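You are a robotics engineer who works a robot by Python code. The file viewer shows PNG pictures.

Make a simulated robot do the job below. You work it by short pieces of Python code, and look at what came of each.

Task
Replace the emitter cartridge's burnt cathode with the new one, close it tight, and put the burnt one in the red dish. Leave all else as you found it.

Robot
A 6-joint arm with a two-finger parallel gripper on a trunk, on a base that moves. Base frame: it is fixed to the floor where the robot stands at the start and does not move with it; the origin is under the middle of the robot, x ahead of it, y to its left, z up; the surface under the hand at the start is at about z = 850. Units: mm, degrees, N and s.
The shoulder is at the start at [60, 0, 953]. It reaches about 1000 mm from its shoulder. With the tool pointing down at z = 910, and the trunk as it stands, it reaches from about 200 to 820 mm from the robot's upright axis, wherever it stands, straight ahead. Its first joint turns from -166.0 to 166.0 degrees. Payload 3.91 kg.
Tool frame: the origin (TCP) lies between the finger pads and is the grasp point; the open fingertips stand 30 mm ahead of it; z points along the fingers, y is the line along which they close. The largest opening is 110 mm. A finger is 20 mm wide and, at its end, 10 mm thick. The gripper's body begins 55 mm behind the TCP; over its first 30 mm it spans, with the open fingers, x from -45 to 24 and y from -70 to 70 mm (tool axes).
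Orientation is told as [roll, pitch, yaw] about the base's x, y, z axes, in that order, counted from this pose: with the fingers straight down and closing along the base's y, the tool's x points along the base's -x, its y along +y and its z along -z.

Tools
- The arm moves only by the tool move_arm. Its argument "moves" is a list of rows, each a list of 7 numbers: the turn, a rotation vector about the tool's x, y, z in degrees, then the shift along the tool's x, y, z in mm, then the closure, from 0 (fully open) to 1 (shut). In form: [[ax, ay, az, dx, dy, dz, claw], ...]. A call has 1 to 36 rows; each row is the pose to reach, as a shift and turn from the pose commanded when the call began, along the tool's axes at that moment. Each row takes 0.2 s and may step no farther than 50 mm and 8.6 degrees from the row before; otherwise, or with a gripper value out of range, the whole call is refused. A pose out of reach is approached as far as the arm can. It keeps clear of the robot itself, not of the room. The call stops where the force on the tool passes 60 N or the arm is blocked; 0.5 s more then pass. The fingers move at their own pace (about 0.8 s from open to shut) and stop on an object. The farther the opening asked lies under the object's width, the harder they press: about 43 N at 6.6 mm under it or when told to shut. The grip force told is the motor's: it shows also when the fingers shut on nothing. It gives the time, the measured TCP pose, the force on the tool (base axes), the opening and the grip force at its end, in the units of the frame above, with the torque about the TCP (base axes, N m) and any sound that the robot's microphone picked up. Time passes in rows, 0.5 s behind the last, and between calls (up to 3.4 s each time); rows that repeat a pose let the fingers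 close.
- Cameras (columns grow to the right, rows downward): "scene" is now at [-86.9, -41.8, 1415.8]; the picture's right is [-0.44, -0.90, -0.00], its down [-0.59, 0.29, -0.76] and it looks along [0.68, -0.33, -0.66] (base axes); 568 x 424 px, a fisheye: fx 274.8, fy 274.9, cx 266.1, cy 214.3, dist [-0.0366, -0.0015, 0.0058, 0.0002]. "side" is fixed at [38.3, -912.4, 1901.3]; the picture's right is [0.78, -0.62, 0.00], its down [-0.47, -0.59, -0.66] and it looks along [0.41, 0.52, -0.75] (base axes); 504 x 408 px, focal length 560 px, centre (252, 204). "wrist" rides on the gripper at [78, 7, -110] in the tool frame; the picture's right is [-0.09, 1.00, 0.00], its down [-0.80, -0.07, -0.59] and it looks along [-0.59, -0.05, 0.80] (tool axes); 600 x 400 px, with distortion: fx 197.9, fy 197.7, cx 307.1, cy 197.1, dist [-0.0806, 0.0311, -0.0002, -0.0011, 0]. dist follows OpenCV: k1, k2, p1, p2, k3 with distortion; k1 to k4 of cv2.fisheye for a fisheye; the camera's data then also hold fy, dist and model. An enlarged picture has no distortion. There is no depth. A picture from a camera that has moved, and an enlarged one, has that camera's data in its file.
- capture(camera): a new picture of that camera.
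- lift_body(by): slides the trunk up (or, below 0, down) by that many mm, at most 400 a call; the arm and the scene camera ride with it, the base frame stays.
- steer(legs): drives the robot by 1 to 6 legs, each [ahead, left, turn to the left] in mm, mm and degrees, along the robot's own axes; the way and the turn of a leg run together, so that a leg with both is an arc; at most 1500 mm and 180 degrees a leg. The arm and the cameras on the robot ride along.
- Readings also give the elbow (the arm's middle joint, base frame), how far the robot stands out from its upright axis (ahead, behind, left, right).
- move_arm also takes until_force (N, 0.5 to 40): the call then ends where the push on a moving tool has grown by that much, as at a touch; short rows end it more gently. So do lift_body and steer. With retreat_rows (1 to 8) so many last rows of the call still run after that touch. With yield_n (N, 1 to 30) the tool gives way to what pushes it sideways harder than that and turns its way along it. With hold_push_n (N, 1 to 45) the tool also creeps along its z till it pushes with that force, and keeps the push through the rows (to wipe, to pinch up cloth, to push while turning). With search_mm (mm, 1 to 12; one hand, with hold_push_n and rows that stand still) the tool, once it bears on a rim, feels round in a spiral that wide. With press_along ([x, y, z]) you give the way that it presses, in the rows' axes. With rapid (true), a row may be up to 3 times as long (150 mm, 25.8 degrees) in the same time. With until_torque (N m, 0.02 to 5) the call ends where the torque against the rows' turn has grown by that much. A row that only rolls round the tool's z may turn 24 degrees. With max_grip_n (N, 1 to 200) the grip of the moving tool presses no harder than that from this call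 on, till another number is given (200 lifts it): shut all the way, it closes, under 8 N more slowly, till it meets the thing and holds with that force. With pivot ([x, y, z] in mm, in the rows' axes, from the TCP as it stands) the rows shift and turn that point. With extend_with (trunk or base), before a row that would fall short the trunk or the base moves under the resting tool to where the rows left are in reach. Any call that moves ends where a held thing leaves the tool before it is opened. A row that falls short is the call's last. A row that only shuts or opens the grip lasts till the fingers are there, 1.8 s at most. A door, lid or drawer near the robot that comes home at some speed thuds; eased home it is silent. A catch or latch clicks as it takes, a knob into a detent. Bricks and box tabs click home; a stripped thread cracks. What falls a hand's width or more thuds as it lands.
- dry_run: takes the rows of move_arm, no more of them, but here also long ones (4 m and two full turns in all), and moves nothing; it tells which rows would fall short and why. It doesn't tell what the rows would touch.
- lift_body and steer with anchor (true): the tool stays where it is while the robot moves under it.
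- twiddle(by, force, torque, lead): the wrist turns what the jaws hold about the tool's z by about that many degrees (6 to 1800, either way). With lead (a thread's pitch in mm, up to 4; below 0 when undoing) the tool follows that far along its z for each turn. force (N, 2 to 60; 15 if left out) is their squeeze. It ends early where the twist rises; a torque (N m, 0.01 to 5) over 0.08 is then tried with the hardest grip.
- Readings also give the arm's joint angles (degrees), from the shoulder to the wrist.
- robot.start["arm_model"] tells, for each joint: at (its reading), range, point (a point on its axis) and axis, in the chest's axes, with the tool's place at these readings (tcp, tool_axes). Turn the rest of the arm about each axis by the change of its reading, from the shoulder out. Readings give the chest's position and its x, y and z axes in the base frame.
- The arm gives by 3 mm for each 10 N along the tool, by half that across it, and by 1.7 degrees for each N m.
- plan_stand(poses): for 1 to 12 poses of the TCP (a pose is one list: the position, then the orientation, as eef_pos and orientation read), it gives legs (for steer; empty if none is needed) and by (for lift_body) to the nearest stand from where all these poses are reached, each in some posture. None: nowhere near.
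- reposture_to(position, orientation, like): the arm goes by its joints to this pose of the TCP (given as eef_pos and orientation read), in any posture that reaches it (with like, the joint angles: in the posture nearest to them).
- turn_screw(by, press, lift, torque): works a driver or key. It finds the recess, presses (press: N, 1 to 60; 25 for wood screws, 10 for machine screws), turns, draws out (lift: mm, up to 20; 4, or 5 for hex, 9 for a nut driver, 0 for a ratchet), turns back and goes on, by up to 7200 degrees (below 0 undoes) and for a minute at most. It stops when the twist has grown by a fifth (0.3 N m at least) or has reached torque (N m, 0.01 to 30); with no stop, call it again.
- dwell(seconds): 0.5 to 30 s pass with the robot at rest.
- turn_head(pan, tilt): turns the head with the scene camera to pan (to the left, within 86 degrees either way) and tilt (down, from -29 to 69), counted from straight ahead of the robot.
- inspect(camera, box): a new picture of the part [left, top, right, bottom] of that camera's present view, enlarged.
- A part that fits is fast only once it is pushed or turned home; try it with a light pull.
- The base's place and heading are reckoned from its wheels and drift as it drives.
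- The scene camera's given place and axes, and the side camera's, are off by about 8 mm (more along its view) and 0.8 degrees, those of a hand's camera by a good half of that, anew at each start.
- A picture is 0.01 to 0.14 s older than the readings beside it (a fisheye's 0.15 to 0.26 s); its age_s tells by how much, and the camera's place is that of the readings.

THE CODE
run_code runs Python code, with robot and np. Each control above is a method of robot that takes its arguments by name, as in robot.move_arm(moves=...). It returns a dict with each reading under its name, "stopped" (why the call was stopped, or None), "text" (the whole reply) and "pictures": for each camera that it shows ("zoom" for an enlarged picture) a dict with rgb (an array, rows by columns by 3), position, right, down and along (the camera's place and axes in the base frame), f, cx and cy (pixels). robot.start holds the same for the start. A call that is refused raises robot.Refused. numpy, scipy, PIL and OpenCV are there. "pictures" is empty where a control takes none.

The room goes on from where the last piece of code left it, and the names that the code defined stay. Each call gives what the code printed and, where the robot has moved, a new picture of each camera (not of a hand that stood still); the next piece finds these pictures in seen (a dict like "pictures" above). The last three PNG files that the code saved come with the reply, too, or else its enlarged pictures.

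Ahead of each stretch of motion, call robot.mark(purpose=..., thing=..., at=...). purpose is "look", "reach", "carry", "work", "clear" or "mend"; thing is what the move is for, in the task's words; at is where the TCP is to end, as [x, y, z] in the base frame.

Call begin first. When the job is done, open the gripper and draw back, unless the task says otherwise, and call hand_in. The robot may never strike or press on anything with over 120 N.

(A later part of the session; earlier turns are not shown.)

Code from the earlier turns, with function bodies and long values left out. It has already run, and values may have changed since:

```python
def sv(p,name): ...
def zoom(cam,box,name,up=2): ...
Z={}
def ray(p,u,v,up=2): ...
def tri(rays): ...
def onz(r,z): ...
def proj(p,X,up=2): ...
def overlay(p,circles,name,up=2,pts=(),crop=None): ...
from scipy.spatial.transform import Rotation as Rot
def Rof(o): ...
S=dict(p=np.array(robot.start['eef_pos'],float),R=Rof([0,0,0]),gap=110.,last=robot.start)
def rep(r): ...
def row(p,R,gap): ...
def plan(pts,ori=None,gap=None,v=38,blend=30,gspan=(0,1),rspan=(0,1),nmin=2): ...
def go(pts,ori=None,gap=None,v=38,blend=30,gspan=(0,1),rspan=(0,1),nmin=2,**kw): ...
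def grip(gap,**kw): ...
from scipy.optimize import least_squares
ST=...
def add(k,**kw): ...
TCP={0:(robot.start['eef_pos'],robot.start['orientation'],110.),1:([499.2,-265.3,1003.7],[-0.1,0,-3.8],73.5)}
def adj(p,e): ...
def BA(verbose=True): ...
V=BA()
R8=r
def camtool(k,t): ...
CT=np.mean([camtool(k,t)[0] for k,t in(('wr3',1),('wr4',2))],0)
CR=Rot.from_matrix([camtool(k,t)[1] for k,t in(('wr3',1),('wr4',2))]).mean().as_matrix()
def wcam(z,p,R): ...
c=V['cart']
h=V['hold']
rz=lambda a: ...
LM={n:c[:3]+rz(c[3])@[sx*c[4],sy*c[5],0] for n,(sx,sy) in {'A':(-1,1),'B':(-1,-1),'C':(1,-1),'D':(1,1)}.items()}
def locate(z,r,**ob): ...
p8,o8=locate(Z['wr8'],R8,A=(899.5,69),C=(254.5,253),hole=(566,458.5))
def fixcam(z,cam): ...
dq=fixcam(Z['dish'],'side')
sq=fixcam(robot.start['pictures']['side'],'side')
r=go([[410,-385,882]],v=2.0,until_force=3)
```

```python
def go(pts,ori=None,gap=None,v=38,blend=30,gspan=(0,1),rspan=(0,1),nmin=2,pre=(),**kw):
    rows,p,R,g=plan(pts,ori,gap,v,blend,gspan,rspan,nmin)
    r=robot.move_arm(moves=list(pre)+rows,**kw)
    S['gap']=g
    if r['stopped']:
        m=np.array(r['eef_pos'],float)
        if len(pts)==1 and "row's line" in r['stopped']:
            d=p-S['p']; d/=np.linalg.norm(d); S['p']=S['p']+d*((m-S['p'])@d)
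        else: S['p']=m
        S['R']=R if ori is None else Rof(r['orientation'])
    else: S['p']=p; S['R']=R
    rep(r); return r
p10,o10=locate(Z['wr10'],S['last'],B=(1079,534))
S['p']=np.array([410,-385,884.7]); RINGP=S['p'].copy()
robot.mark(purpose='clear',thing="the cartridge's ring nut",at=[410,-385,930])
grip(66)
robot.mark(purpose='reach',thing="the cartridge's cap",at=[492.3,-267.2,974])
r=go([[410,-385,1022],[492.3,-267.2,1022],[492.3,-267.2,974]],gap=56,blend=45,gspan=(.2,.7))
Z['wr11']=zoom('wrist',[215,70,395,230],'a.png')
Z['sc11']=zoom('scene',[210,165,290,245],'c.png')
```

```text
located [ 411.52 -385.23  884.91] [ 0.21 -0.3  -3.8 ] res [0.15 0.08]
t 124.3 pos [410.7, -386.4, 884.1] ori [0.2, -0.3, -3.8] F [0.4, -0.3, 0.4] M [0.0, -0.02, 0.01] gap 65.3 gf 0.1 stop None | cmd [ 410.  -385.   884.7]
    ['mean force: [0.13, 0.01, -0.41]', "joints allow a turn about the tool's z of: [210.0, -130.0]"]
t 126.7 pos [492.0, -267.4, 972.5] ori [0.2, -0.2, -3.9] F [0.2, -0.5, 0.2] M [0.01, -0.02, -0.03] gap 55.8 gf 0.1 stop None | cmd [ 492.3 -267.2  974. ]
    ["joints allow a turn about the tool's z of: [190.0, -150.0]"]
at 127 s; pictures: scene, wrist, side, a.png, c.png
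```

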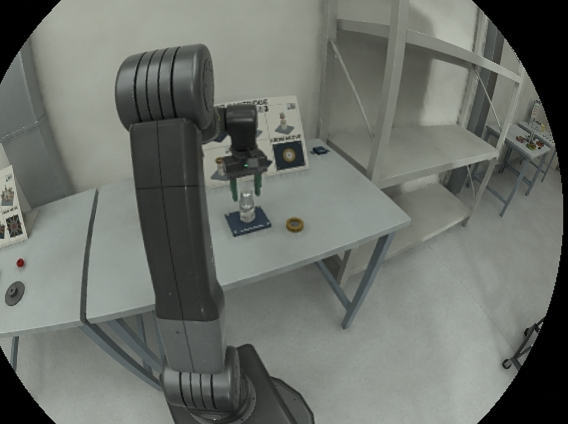

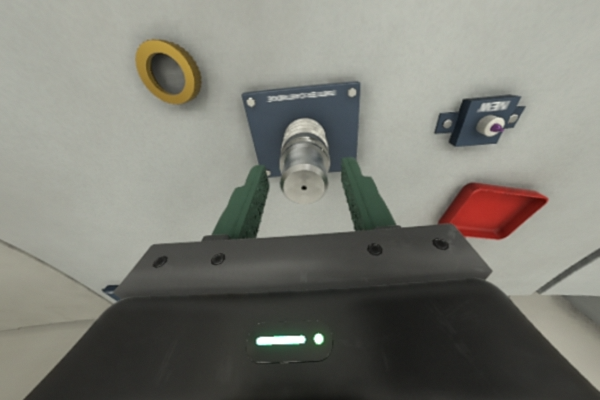

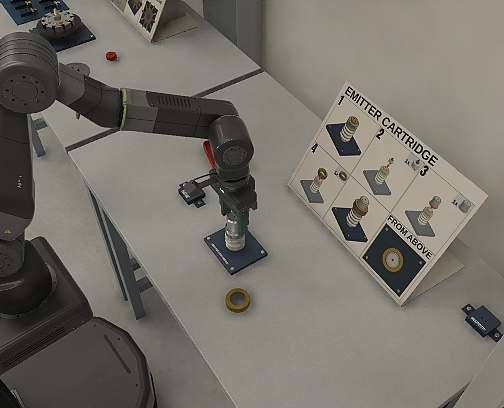

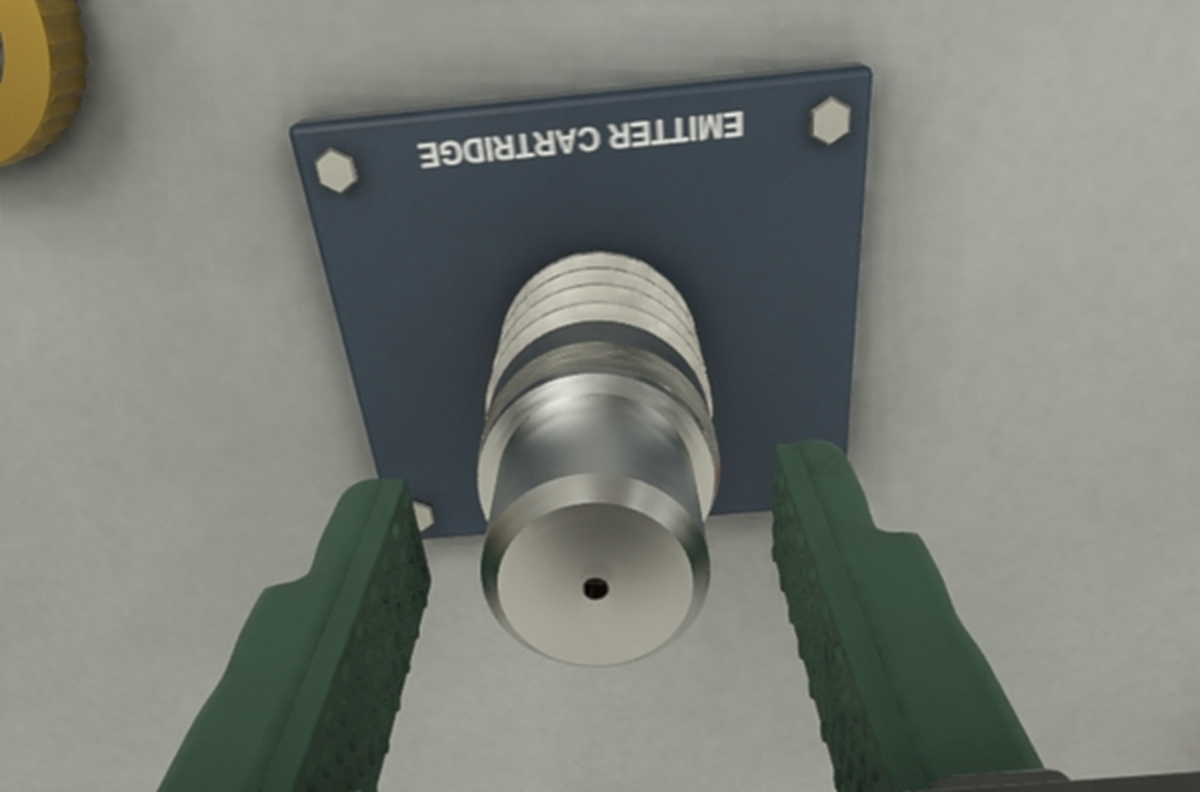

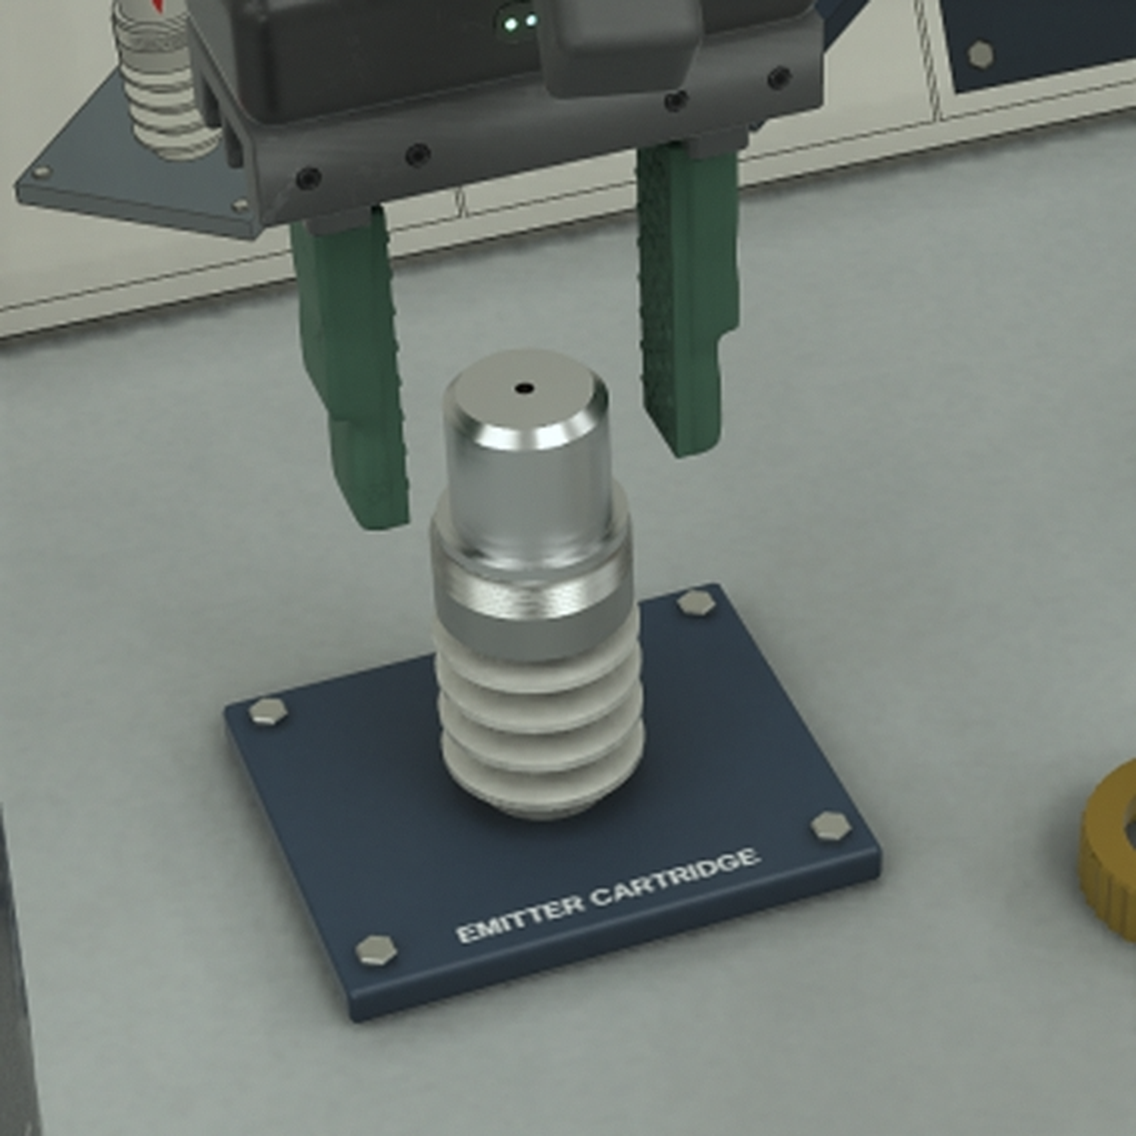

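```python
p11,o11=locate(Z['wr11'],S['last'],A=(830.5,120),B=(336,170.5),hole=(595.5,588.5))
AX=np.array([492.3,-267.2]); YAW=-4.05
assert np.linalg.norm(p11[:2]-AX)<2.5
S['p']=p11.copy(); S['R']=Rof(o11)
tp=np.r_[AX,973.5]; Rt=Rof([0,0,YAW])
r=robot.move_arm(moves=[row(tp,Rt,44),row(tp,Rt,0)],max_grip_n=25); S.update(p=tp,R=Rt,gap=0); rep(r)
Z['wr12']=zoom('wrist',[215,70,395,230],'b.png'); R12=r
assert 30<r['finger_gap']<37
robot.mark(purpose='carry',thing="the cartridge's cap",at=[500,-385,892])
r=go([np.r_[AX,1019]],v=10)
Z['wr13']=zoom('wrist',[215,50,395,230],'a.png')
Z['sc13']=zoom('scene',[210,165,290,245],'c.png')
```

```text
located [ 491.73 -267.52  974.83] [ 0.04 -0.15 -3.9 ] res [-0.47  0.41 -1.33 -0.58  1.24  0.23]
t 128.0 pos [493.5, -267.5, 970.8] ori [0.1, 0.1, -4.2] F [0.0, 0.4, 0.2] M [0.02, -0.02, 0.0] gap 33.3 gf 25.4 stop None | cmd [ 492.3 -267.2  973.5]
    ["joints allow a turn about the tool's z of: [190.0, -150.0]"]
t 129.7 pos [493.7, -268.0, 1017.5] ori [0.1, 0.1, -4.2] F [-0.3, 0.4, -0.7] M [0.03, 0.0, 0.02] gap 32.9 gf 25.3 stop None | cmd [ 492.3 -267.2 1019. ]
    ["joints allow a turn about the tool's z of: [190.0, -150.0]"]
at 130 s; pictures: scene, wrist, side, b.png, a.png, c.png
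```

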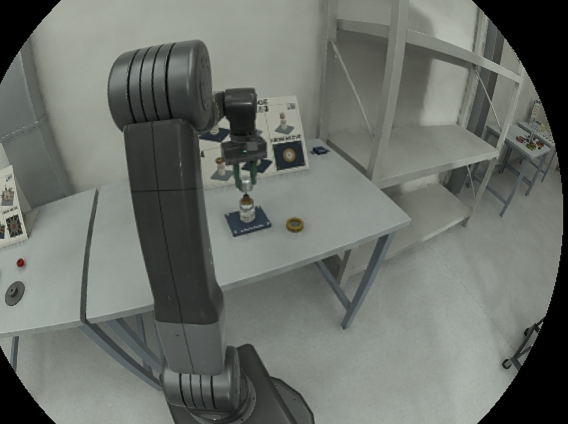

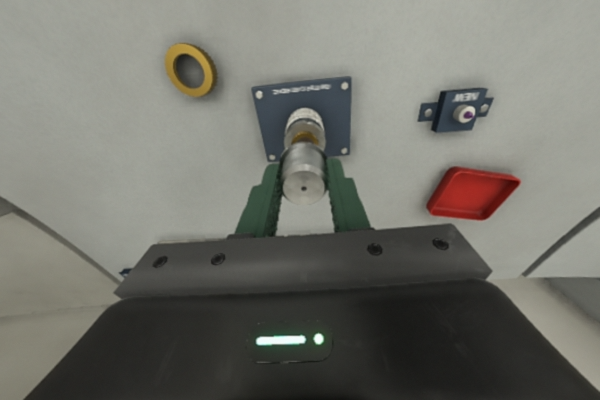

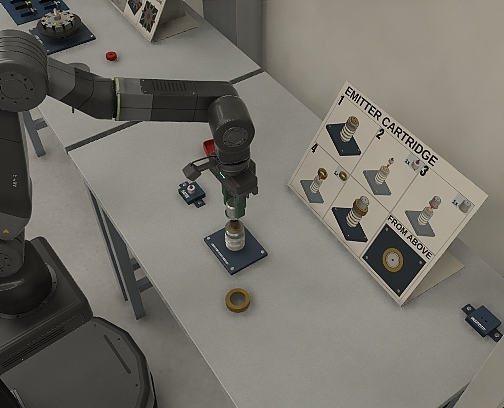

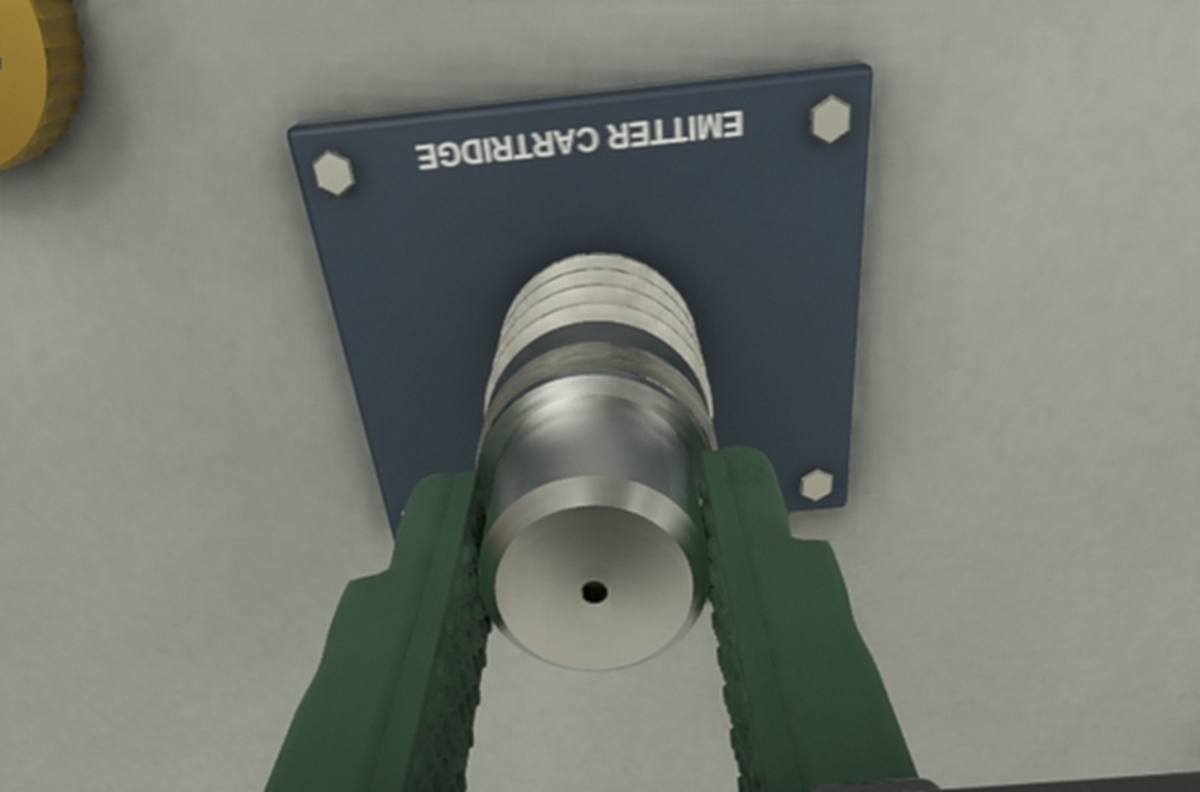

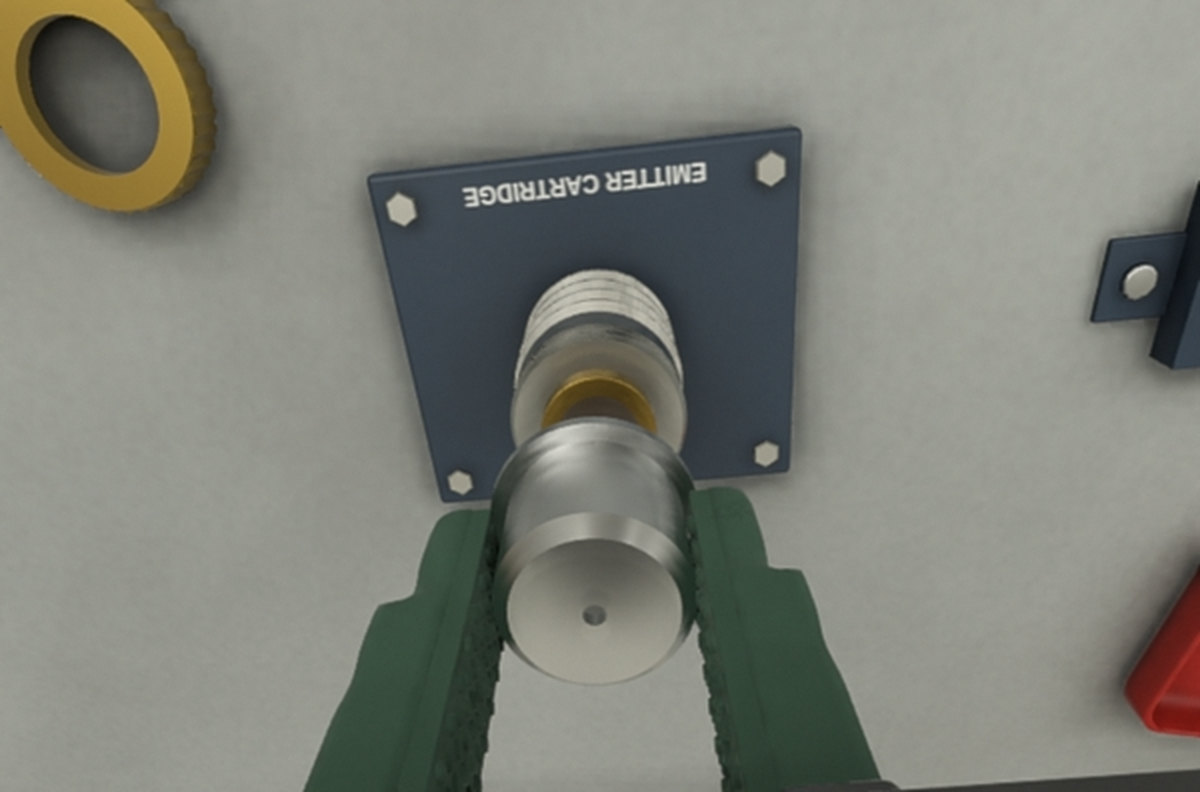

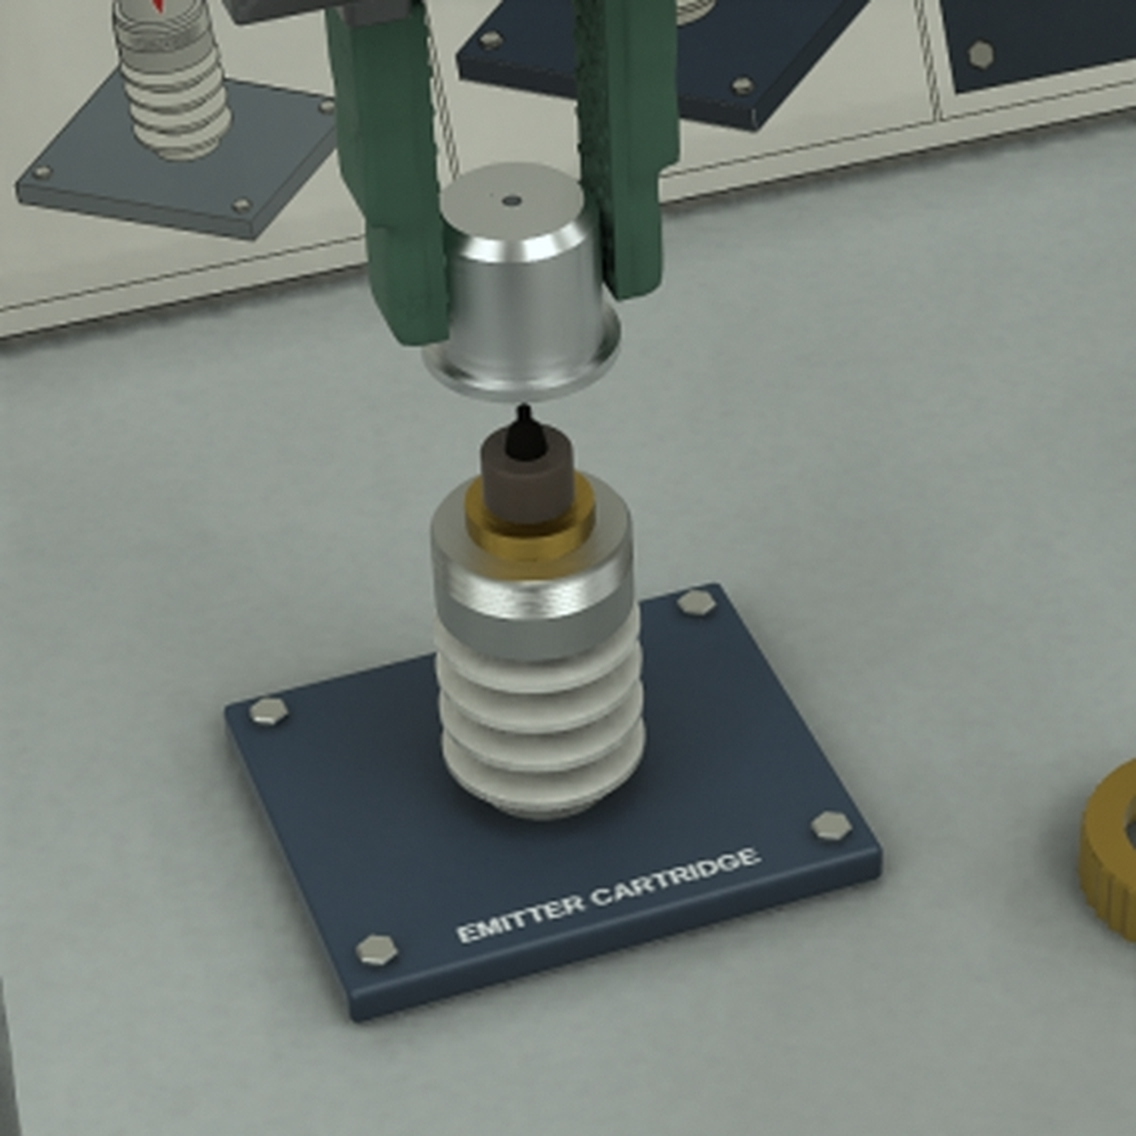

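```python
p12,o12=locate(Z['wr12'],R12,A=(830.5,119),B=(334,173),hole=(594,592),D=(817,485))
p13,o13=locate(Z['wr13'],S['last'],A=(770.5,168.5),B=(401.5,210),C=(460,483),D=(766.5,454),s1=(1140,282))
q=fixcam(Z['sc13'],'scene')
def zon(q,u,v,xy):
    o,d=ray(q,u,v); t=((np.array(xy)-o[:2])@d[:2])/(d[:2]@d[:2]); return o+d*t
print('bolts',[proj(q,LM[n]) for n in 'ABCD'],proj(q,LM['hole']))
q=fixcam(Z['sc3'],'scene'); q['rgb']=Z['sc13']['rgb']; SCQ=q
print('bolts',[proj(q,LM[n]) for n in 'ABCD'],proj(q,LM['hole']))
print('tip',zon(q,524,407,AX))
x,y=AX
overlay(q,[(x,y,931.5,20),(x,y,936.5,13),(x,y,937,9.2),(x,y,949,9.2)],'a.png',up=6,crop=(1200,1150,2000,1950))
Z['sd13']=zoom('side',[195,195,275,275],'b.png')
```

```text
located [ 492.39 -267.41  973.14] [-0.06  0.13 -4.25] res [ 0.14  0.44 -1.59 -0.57  1.28 -0.1  -0.53  0.41]
located [ 492.88 -268.   1018.7 ] [ 0.13  0.12 -4.28] res [ 0.57  0.49 -0.55 -0.51  0.01 -0.43 -0.38  0.21  0.28  0.21]
bolts [array([377.2 , 948.89]), array([831.62, 824.51]), array([696.75, 601.08]), array([268.69, 709.41])] [522.48 387.83]
bolts [array([377.56, 949.05]), array([831.98, 824.66]), array([697.08, 601.21]), array([269.02, 709.55])] [522.91 387.97]
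tip [ 492.31 -267.18  960.  ]
at 130 s; pictures: a.png, b.png
```

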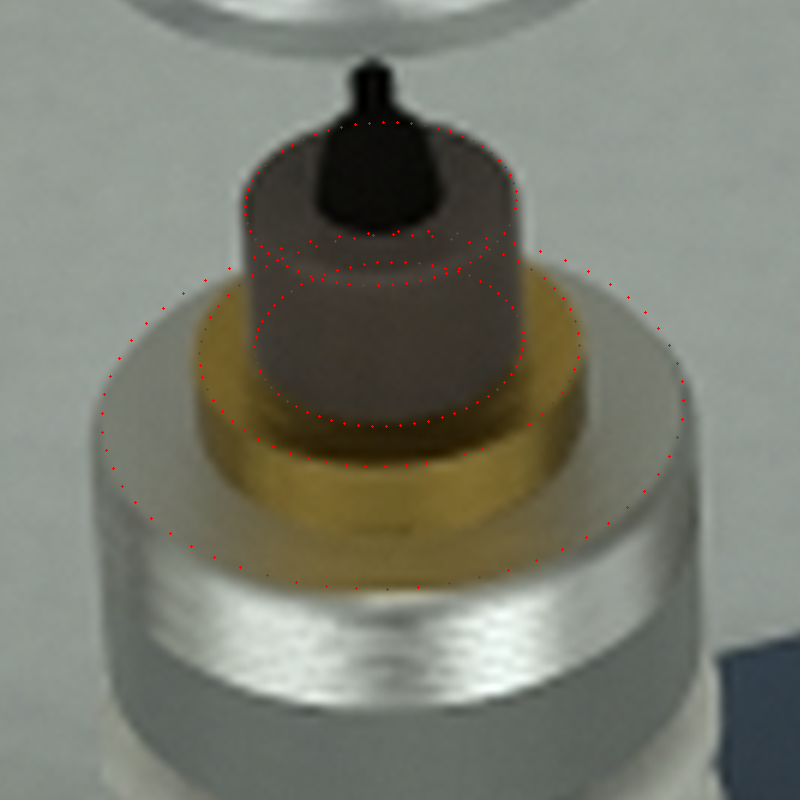

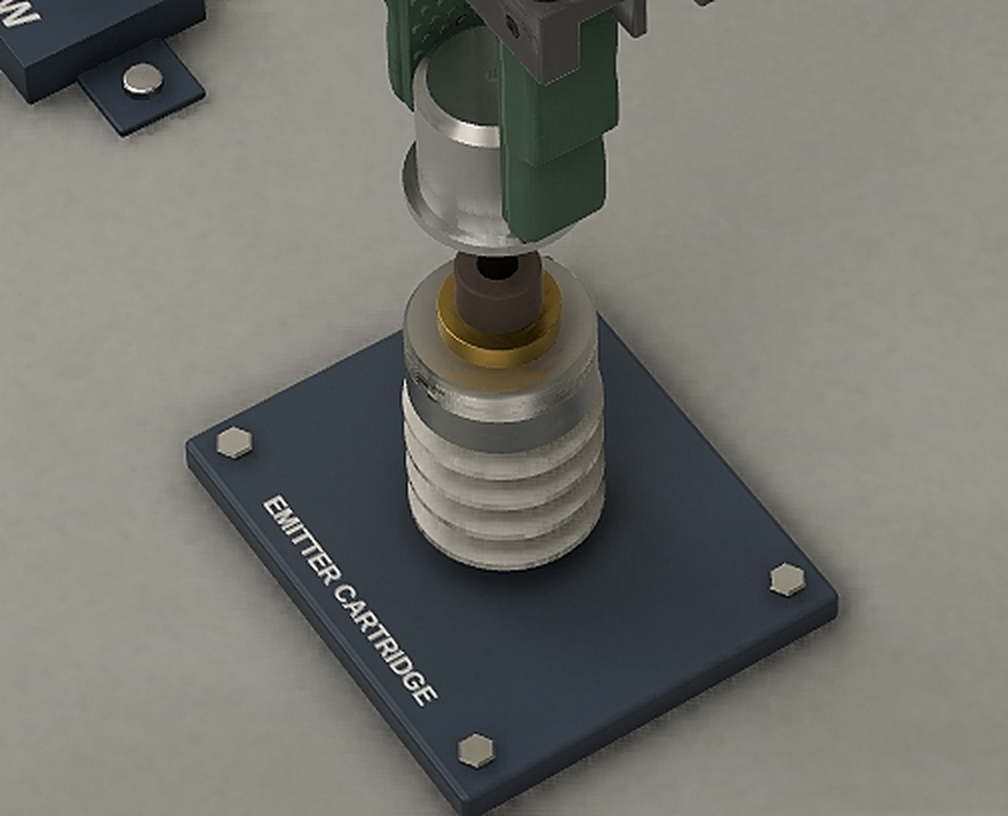

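```python
S['p']=np.array([492.6,-267.6,1018.7])
r=go([[500,-385,1019],[500,-385,898]],blend=55)
r=go([[500,-385,889]],v=2.0,until_force=3)
Z['wr14']=zoom('wrist',[235,100,535,260],'a.png'); R14=r
```

```text
t 131.8 pos [501.1, -385.1, 896.9] ori [0.1, 0.1, -4.3] F [0.2, -0.1, -0.5] M [0.0, -0.01, 0.02] gap 32.9 gf 24.4 stop None | cmd [ 500. -385.  898.]
    ["joints allow a turn about the tool's z of: [200.0, -140.0]"]
t 133.6 pos [500.6, -385.0, 892.3] ori [0.1, 0.0, -4.2] F [0.2, 0.0, -0.2] M [0.02, -0.03, 0.01] gap 32.9 gf 24.8 stop stopped in row 7: the force on the tool changed by as much as was asked; the commanded pose now lies on the row's line, as far along as the tool got | cmd [ 500.  -385.   892.3]
    ["joints allow a turn about the tool's z of: [200.0, -140.0]", "stopped in row 7: the force on the tool changed by as much as was asked; the commanded pose now lies on the row's line, as far along as the tool got"]
at 134 s; pictures: scene, wrist, side, a.png
```

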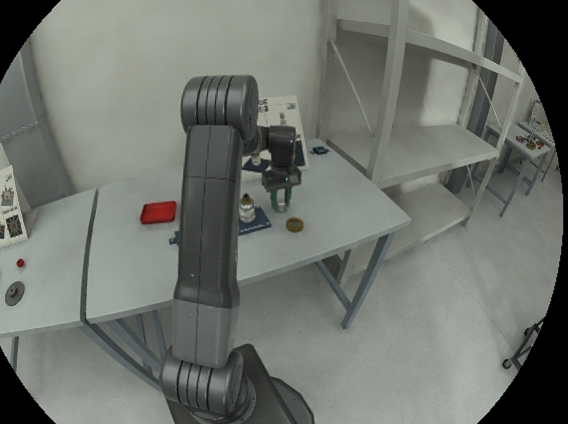

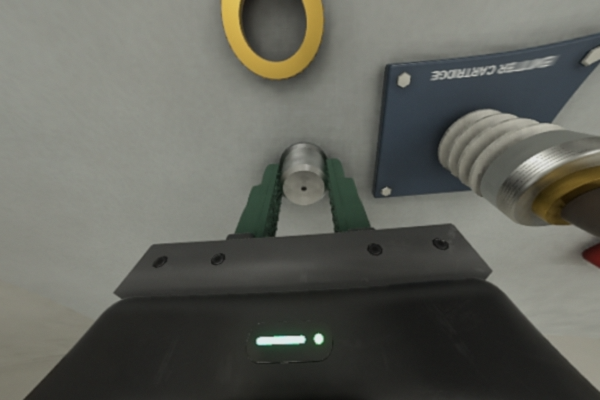

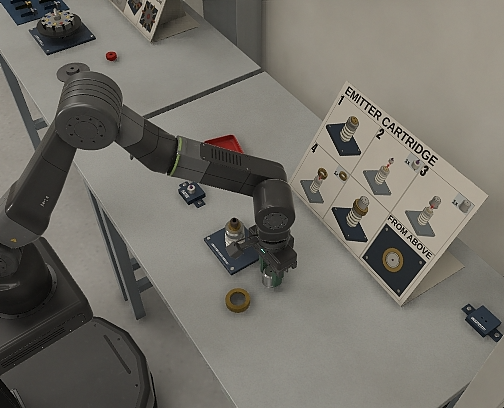

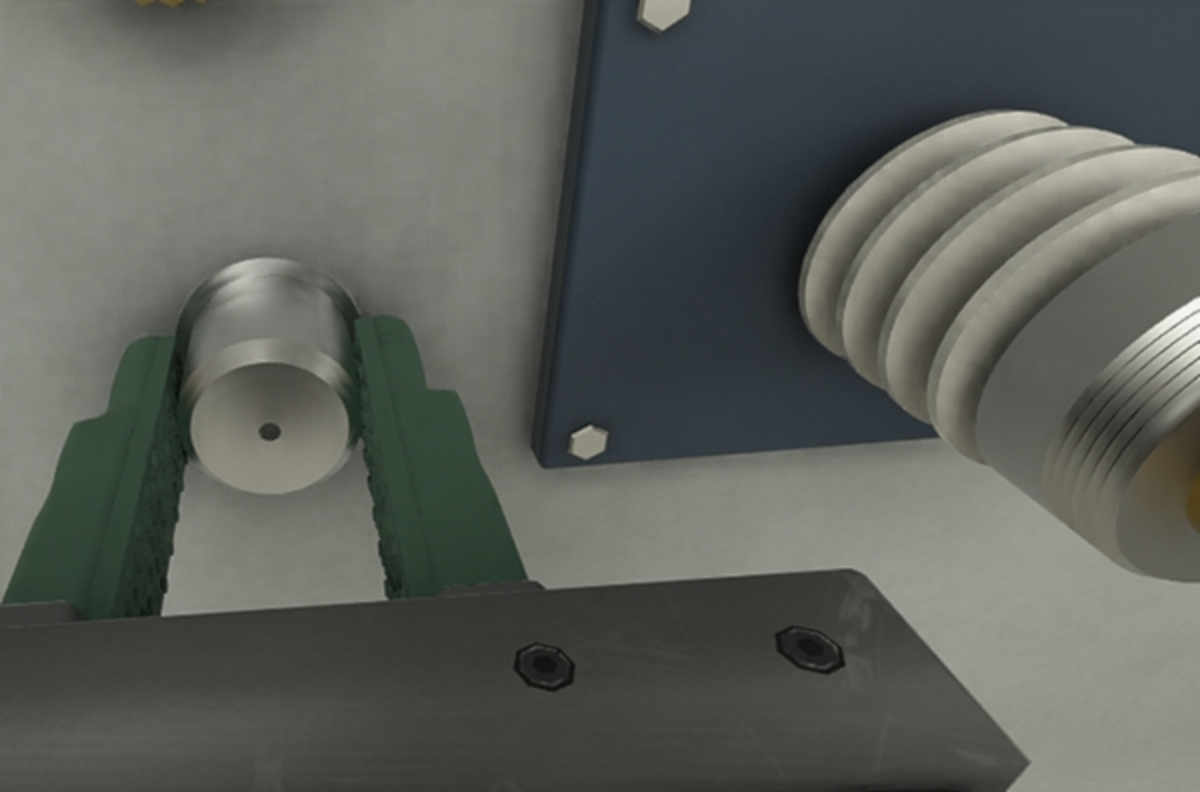

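```python
p14,o14=locate(Z['wr14'],R14,C=(588.5,442),B=(665,6))
CAPP=S['p'].copy()
robot.mark(purpose='clear',thing="the cartridge's cap",at=[500,-385,940])
grip(48)
robot.mark(purpose='reach',thing="the burnt cathode",at=[492.3,-267.2,968.7])
r=go([[500,-385,1016],np.r_[AX,1016],np.r_[AX,968.7]],gap=36,blend=45,gspan=(.25,.7))
Z['wr15']=zoom('wrist',[225,70,385,210],'a.png'); R15=r
Z['sc15']=zoom('scene',[210,165,290,245],'c.png')
```

```text
located [ 499.54 -385.59  894.75] [ 0.12  0.01 -4.23] res [-0.65  0.75  0.38 -0.46]
t 134.2 pos [501.0, -384.6, 892.4] ori [0.1, 0.1, -4.3] F [-0.7, -0.1, 0.5] M [0.0, 0.0, 0.03] gap 47.9 gf 0.0 stop None | cmd [ 500.  -385.   892.3]
    ['mean force: [0.25, 0.23, -0.06]', "joints allow a turn about the tool's z of: [200.0, -140.0]"]
t 136.3 pos [494.1, -265.9, 967.7] ori [0.1, 0.1, -4.3] F [0.4, -0.1, 0.4] M [0.0, 0.0, 0.0] gap 36.0 gf 0.1 stop None | cmd [ 492.3 -267.2  968.7]
    ["joints allow a turn about the tool's z of: [190.0, -150.0]"]
at 136 s; pictures: scene, wrist, side, a.png, c.png
```

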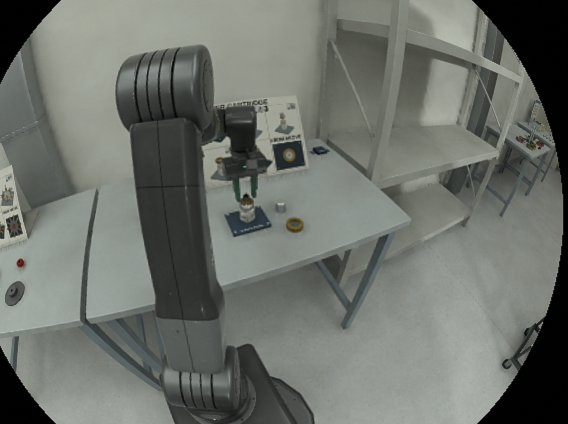

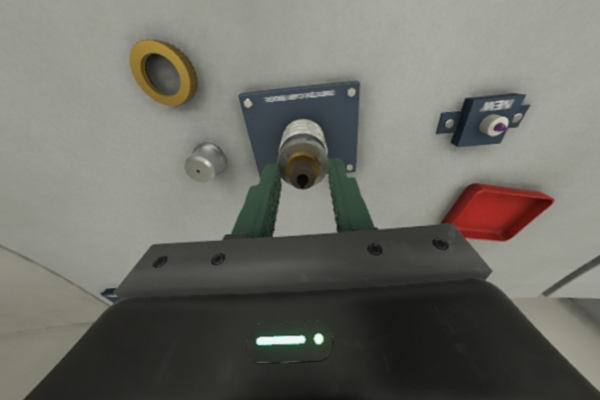

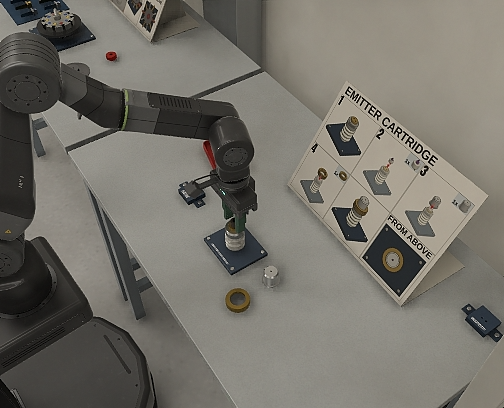

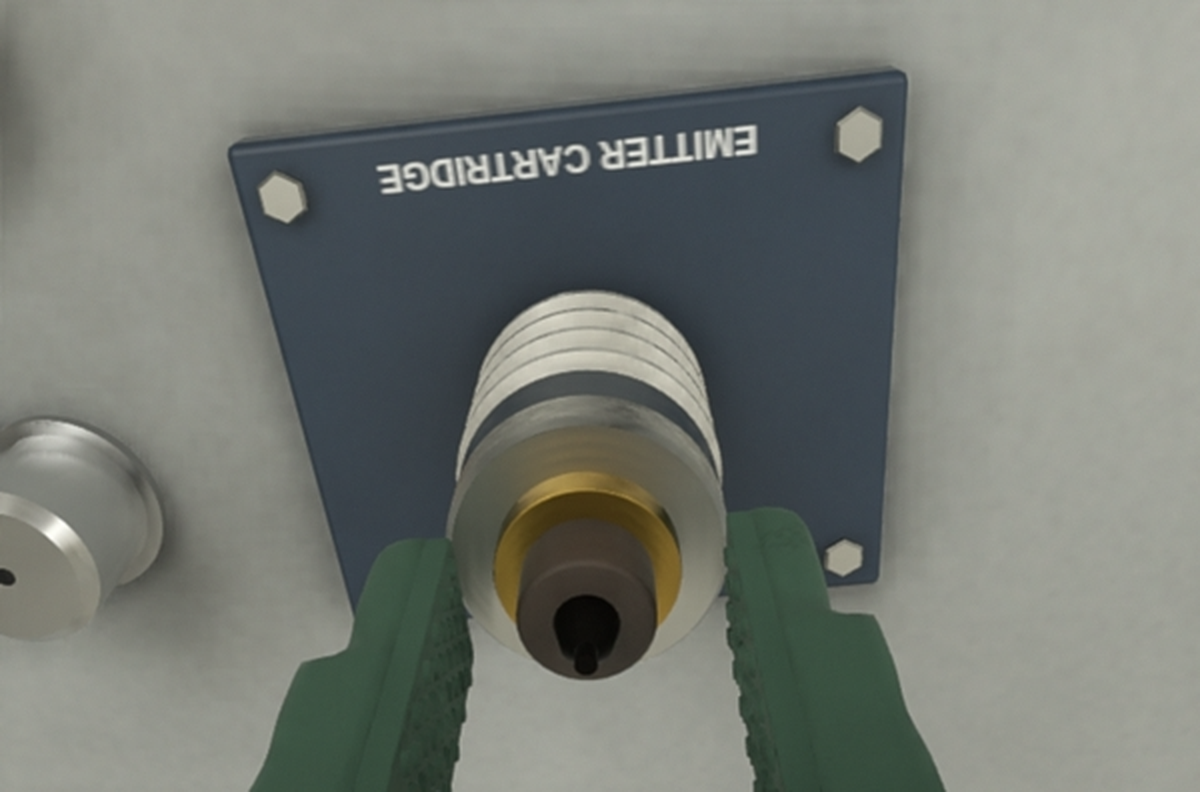

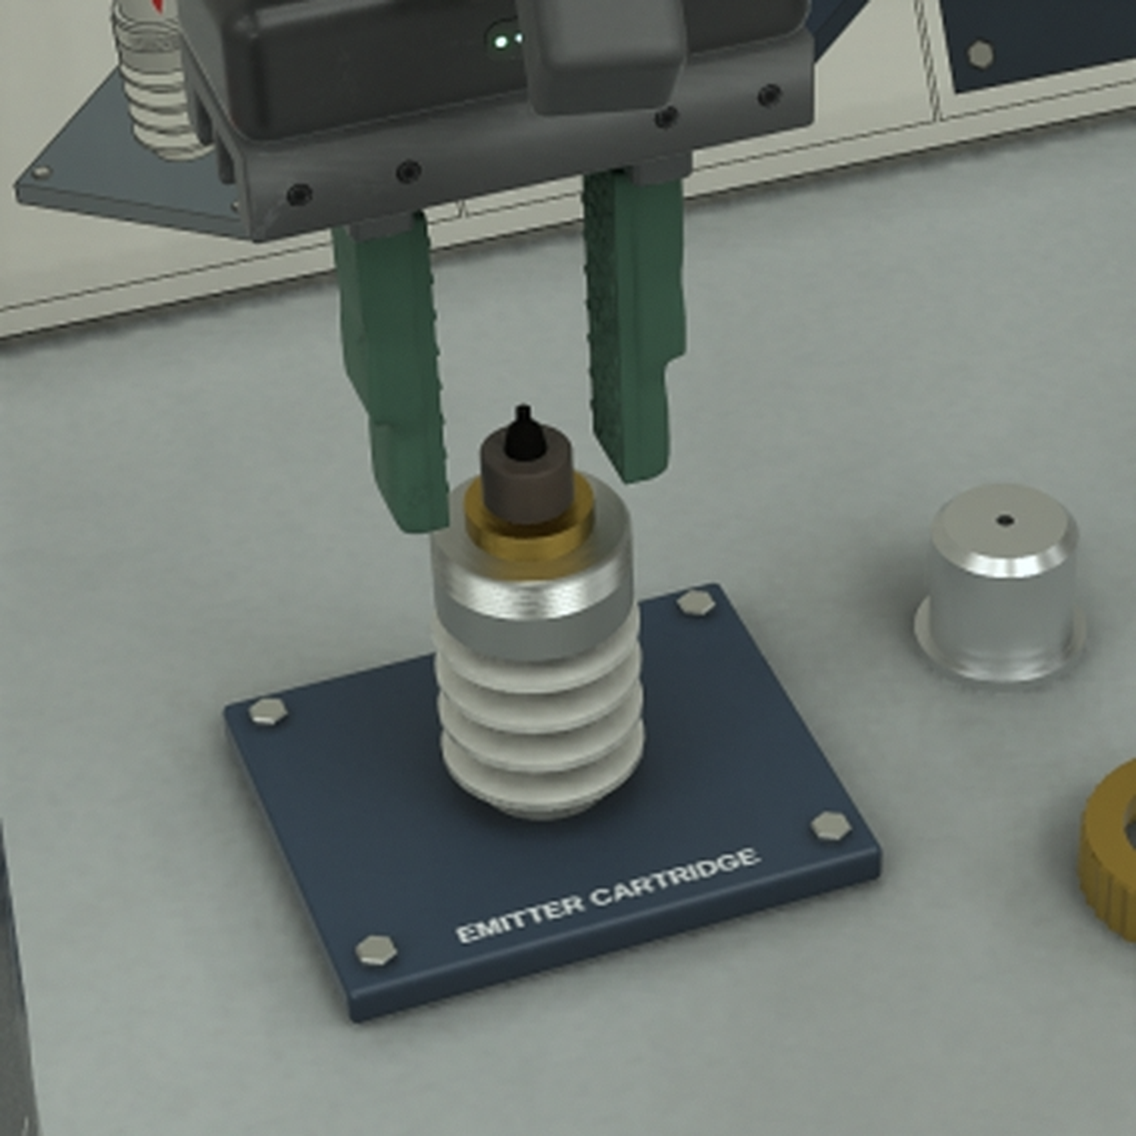

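```python
LM['otip']=np.r_[AX,960.0]
p15,o15=locate(Z['wr15'],R15,A=(859.5,134),B=(282,197),D=(843.5,558),otip=(585,663))
assert np.linalg.norm(p15[:2]-AX)<2.5
S['p']=p15.copy(); S['R']=Rof(o15)
tp=np.r_[AX,968.7]
r=robot.move_arm(moves=[row(tp,Rt,28),row(tp,Rt,0)],max_grip_n=30); S.update(p=tp,R=Rt,gap=0); rep(r); R16=r
Z['wr16']=zoom('wrist',[225,70,385,210],'a.png')
Z['wr16z']=zoom('wrist',[270,140,340,200],'b.png')
Z['sc16']=zoom('scene',[225,180,270,225],'c.png')
```

```text
located [ 493.14 -266.33  969.93] [ 0.07  0.2  -4.29] res [-0.45  0.22 -0.27 -0.68  0.48 -0.62  0.19  0.73]
t 137.6 pos [492.0, -266.8, 968.3] ori [0.2, -0.3, -3.6] F [0.0, 0.8, 2.6] M [0.02, 0.01, 0.0] gap 17.9 gf 28.0 stop None | cmd [ 492.3 -267.2  968.7]
    ["joints allow a turn about the tool's z of: [190.0, -150.0]"]
at 138 s; pictures: scene, wrist, side, a.png, b.png, c.png
```

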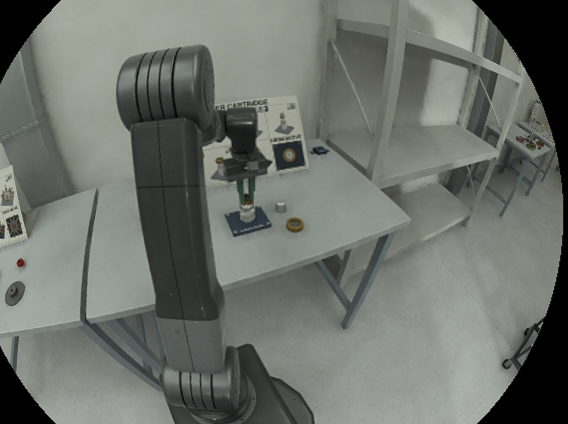

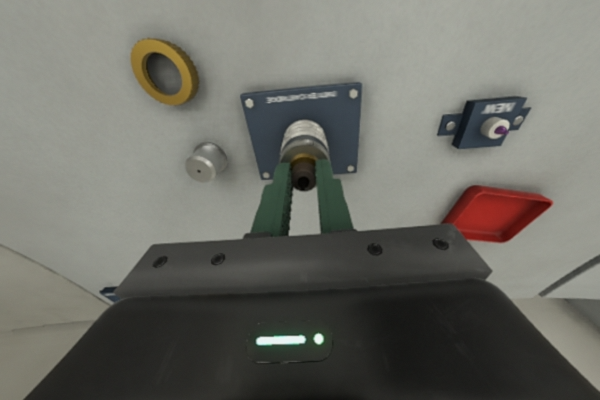

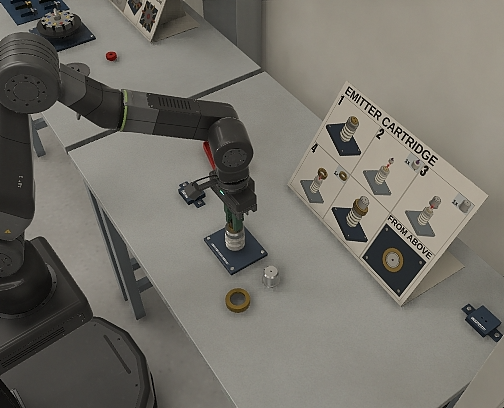

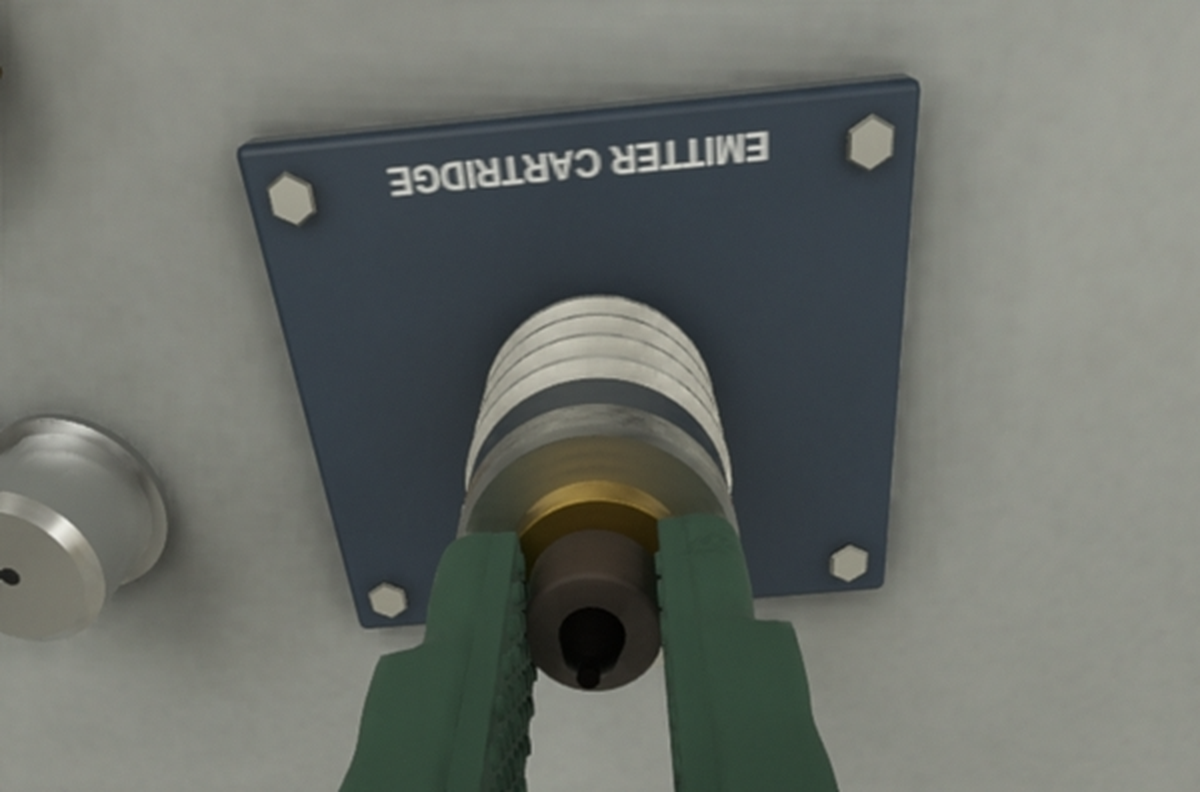

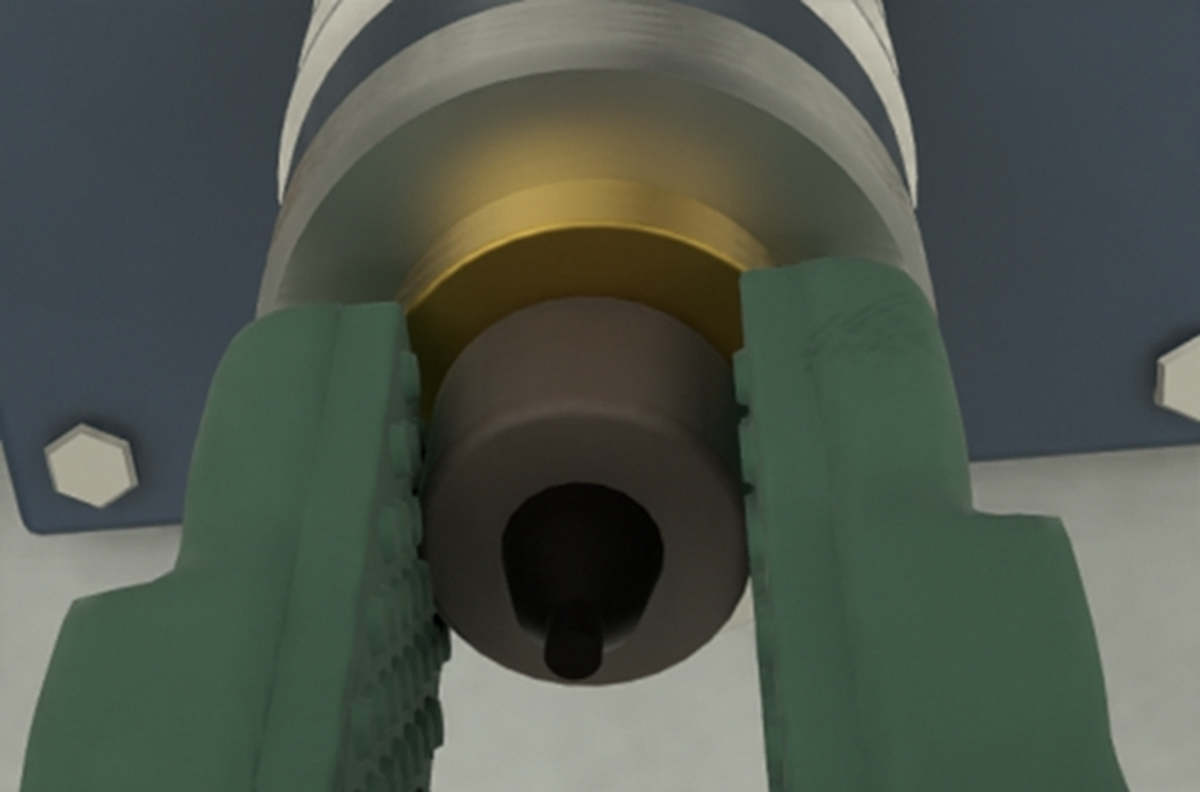

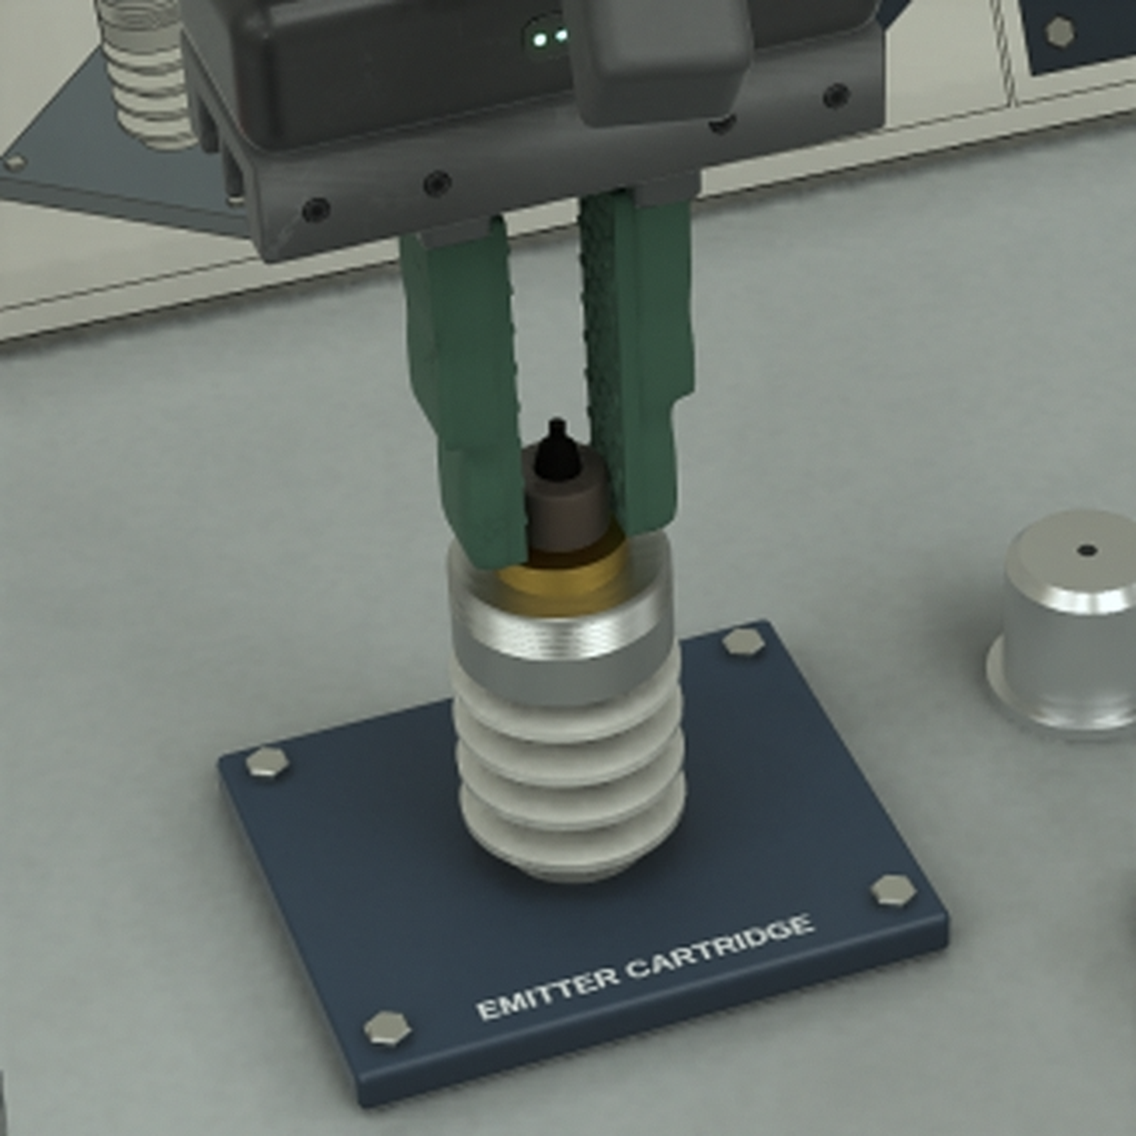

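```python
p16,o16=locate(Z['wr16'],R16,A=(871,141.5),B=(291.5,198.5),C=(387.5,600.5),D=(849.5,563),otip=(589,677.5))
robot.mark(purpose='work',thing="the burnt cathode (pull it out)",at=[492.3,-267.2,995])
r=go([np.r_[AX,995]],v=4,until_force=30); R17=r
Z['wr17']=zoom('wrist',[225,70,385,210],'a.png')
Z['sd17']=zoom('side',[205,195,265,250],'b.png')
Z['sc17']=zoom('scene',[225,180,270,225],'c.png')
```

```text
located [ 491.58 -266.91  968.91] [-0.23 -0.25 -3.74] res [-0.97  0.82 -1.92 -0.65 -1.   -1.06 -1.01  0.94  3.18 -0.08]
t 139.7 pos [491.9, -267.3, 993.1] ori [0.2, -0.3, -3.6] F [-0.3, 0.8, 0.4] M [-0.01, 0.02, 0.0] gap 17.9 gf 29.0 stop None | cmd [ 492.3 -267.2  995. ]
    ["joints allow a turn about the tool's z of: [190.0, -150.0]"]
at 140 s; pictures: scene, wrist, side, a.png, b.png, c.png
```

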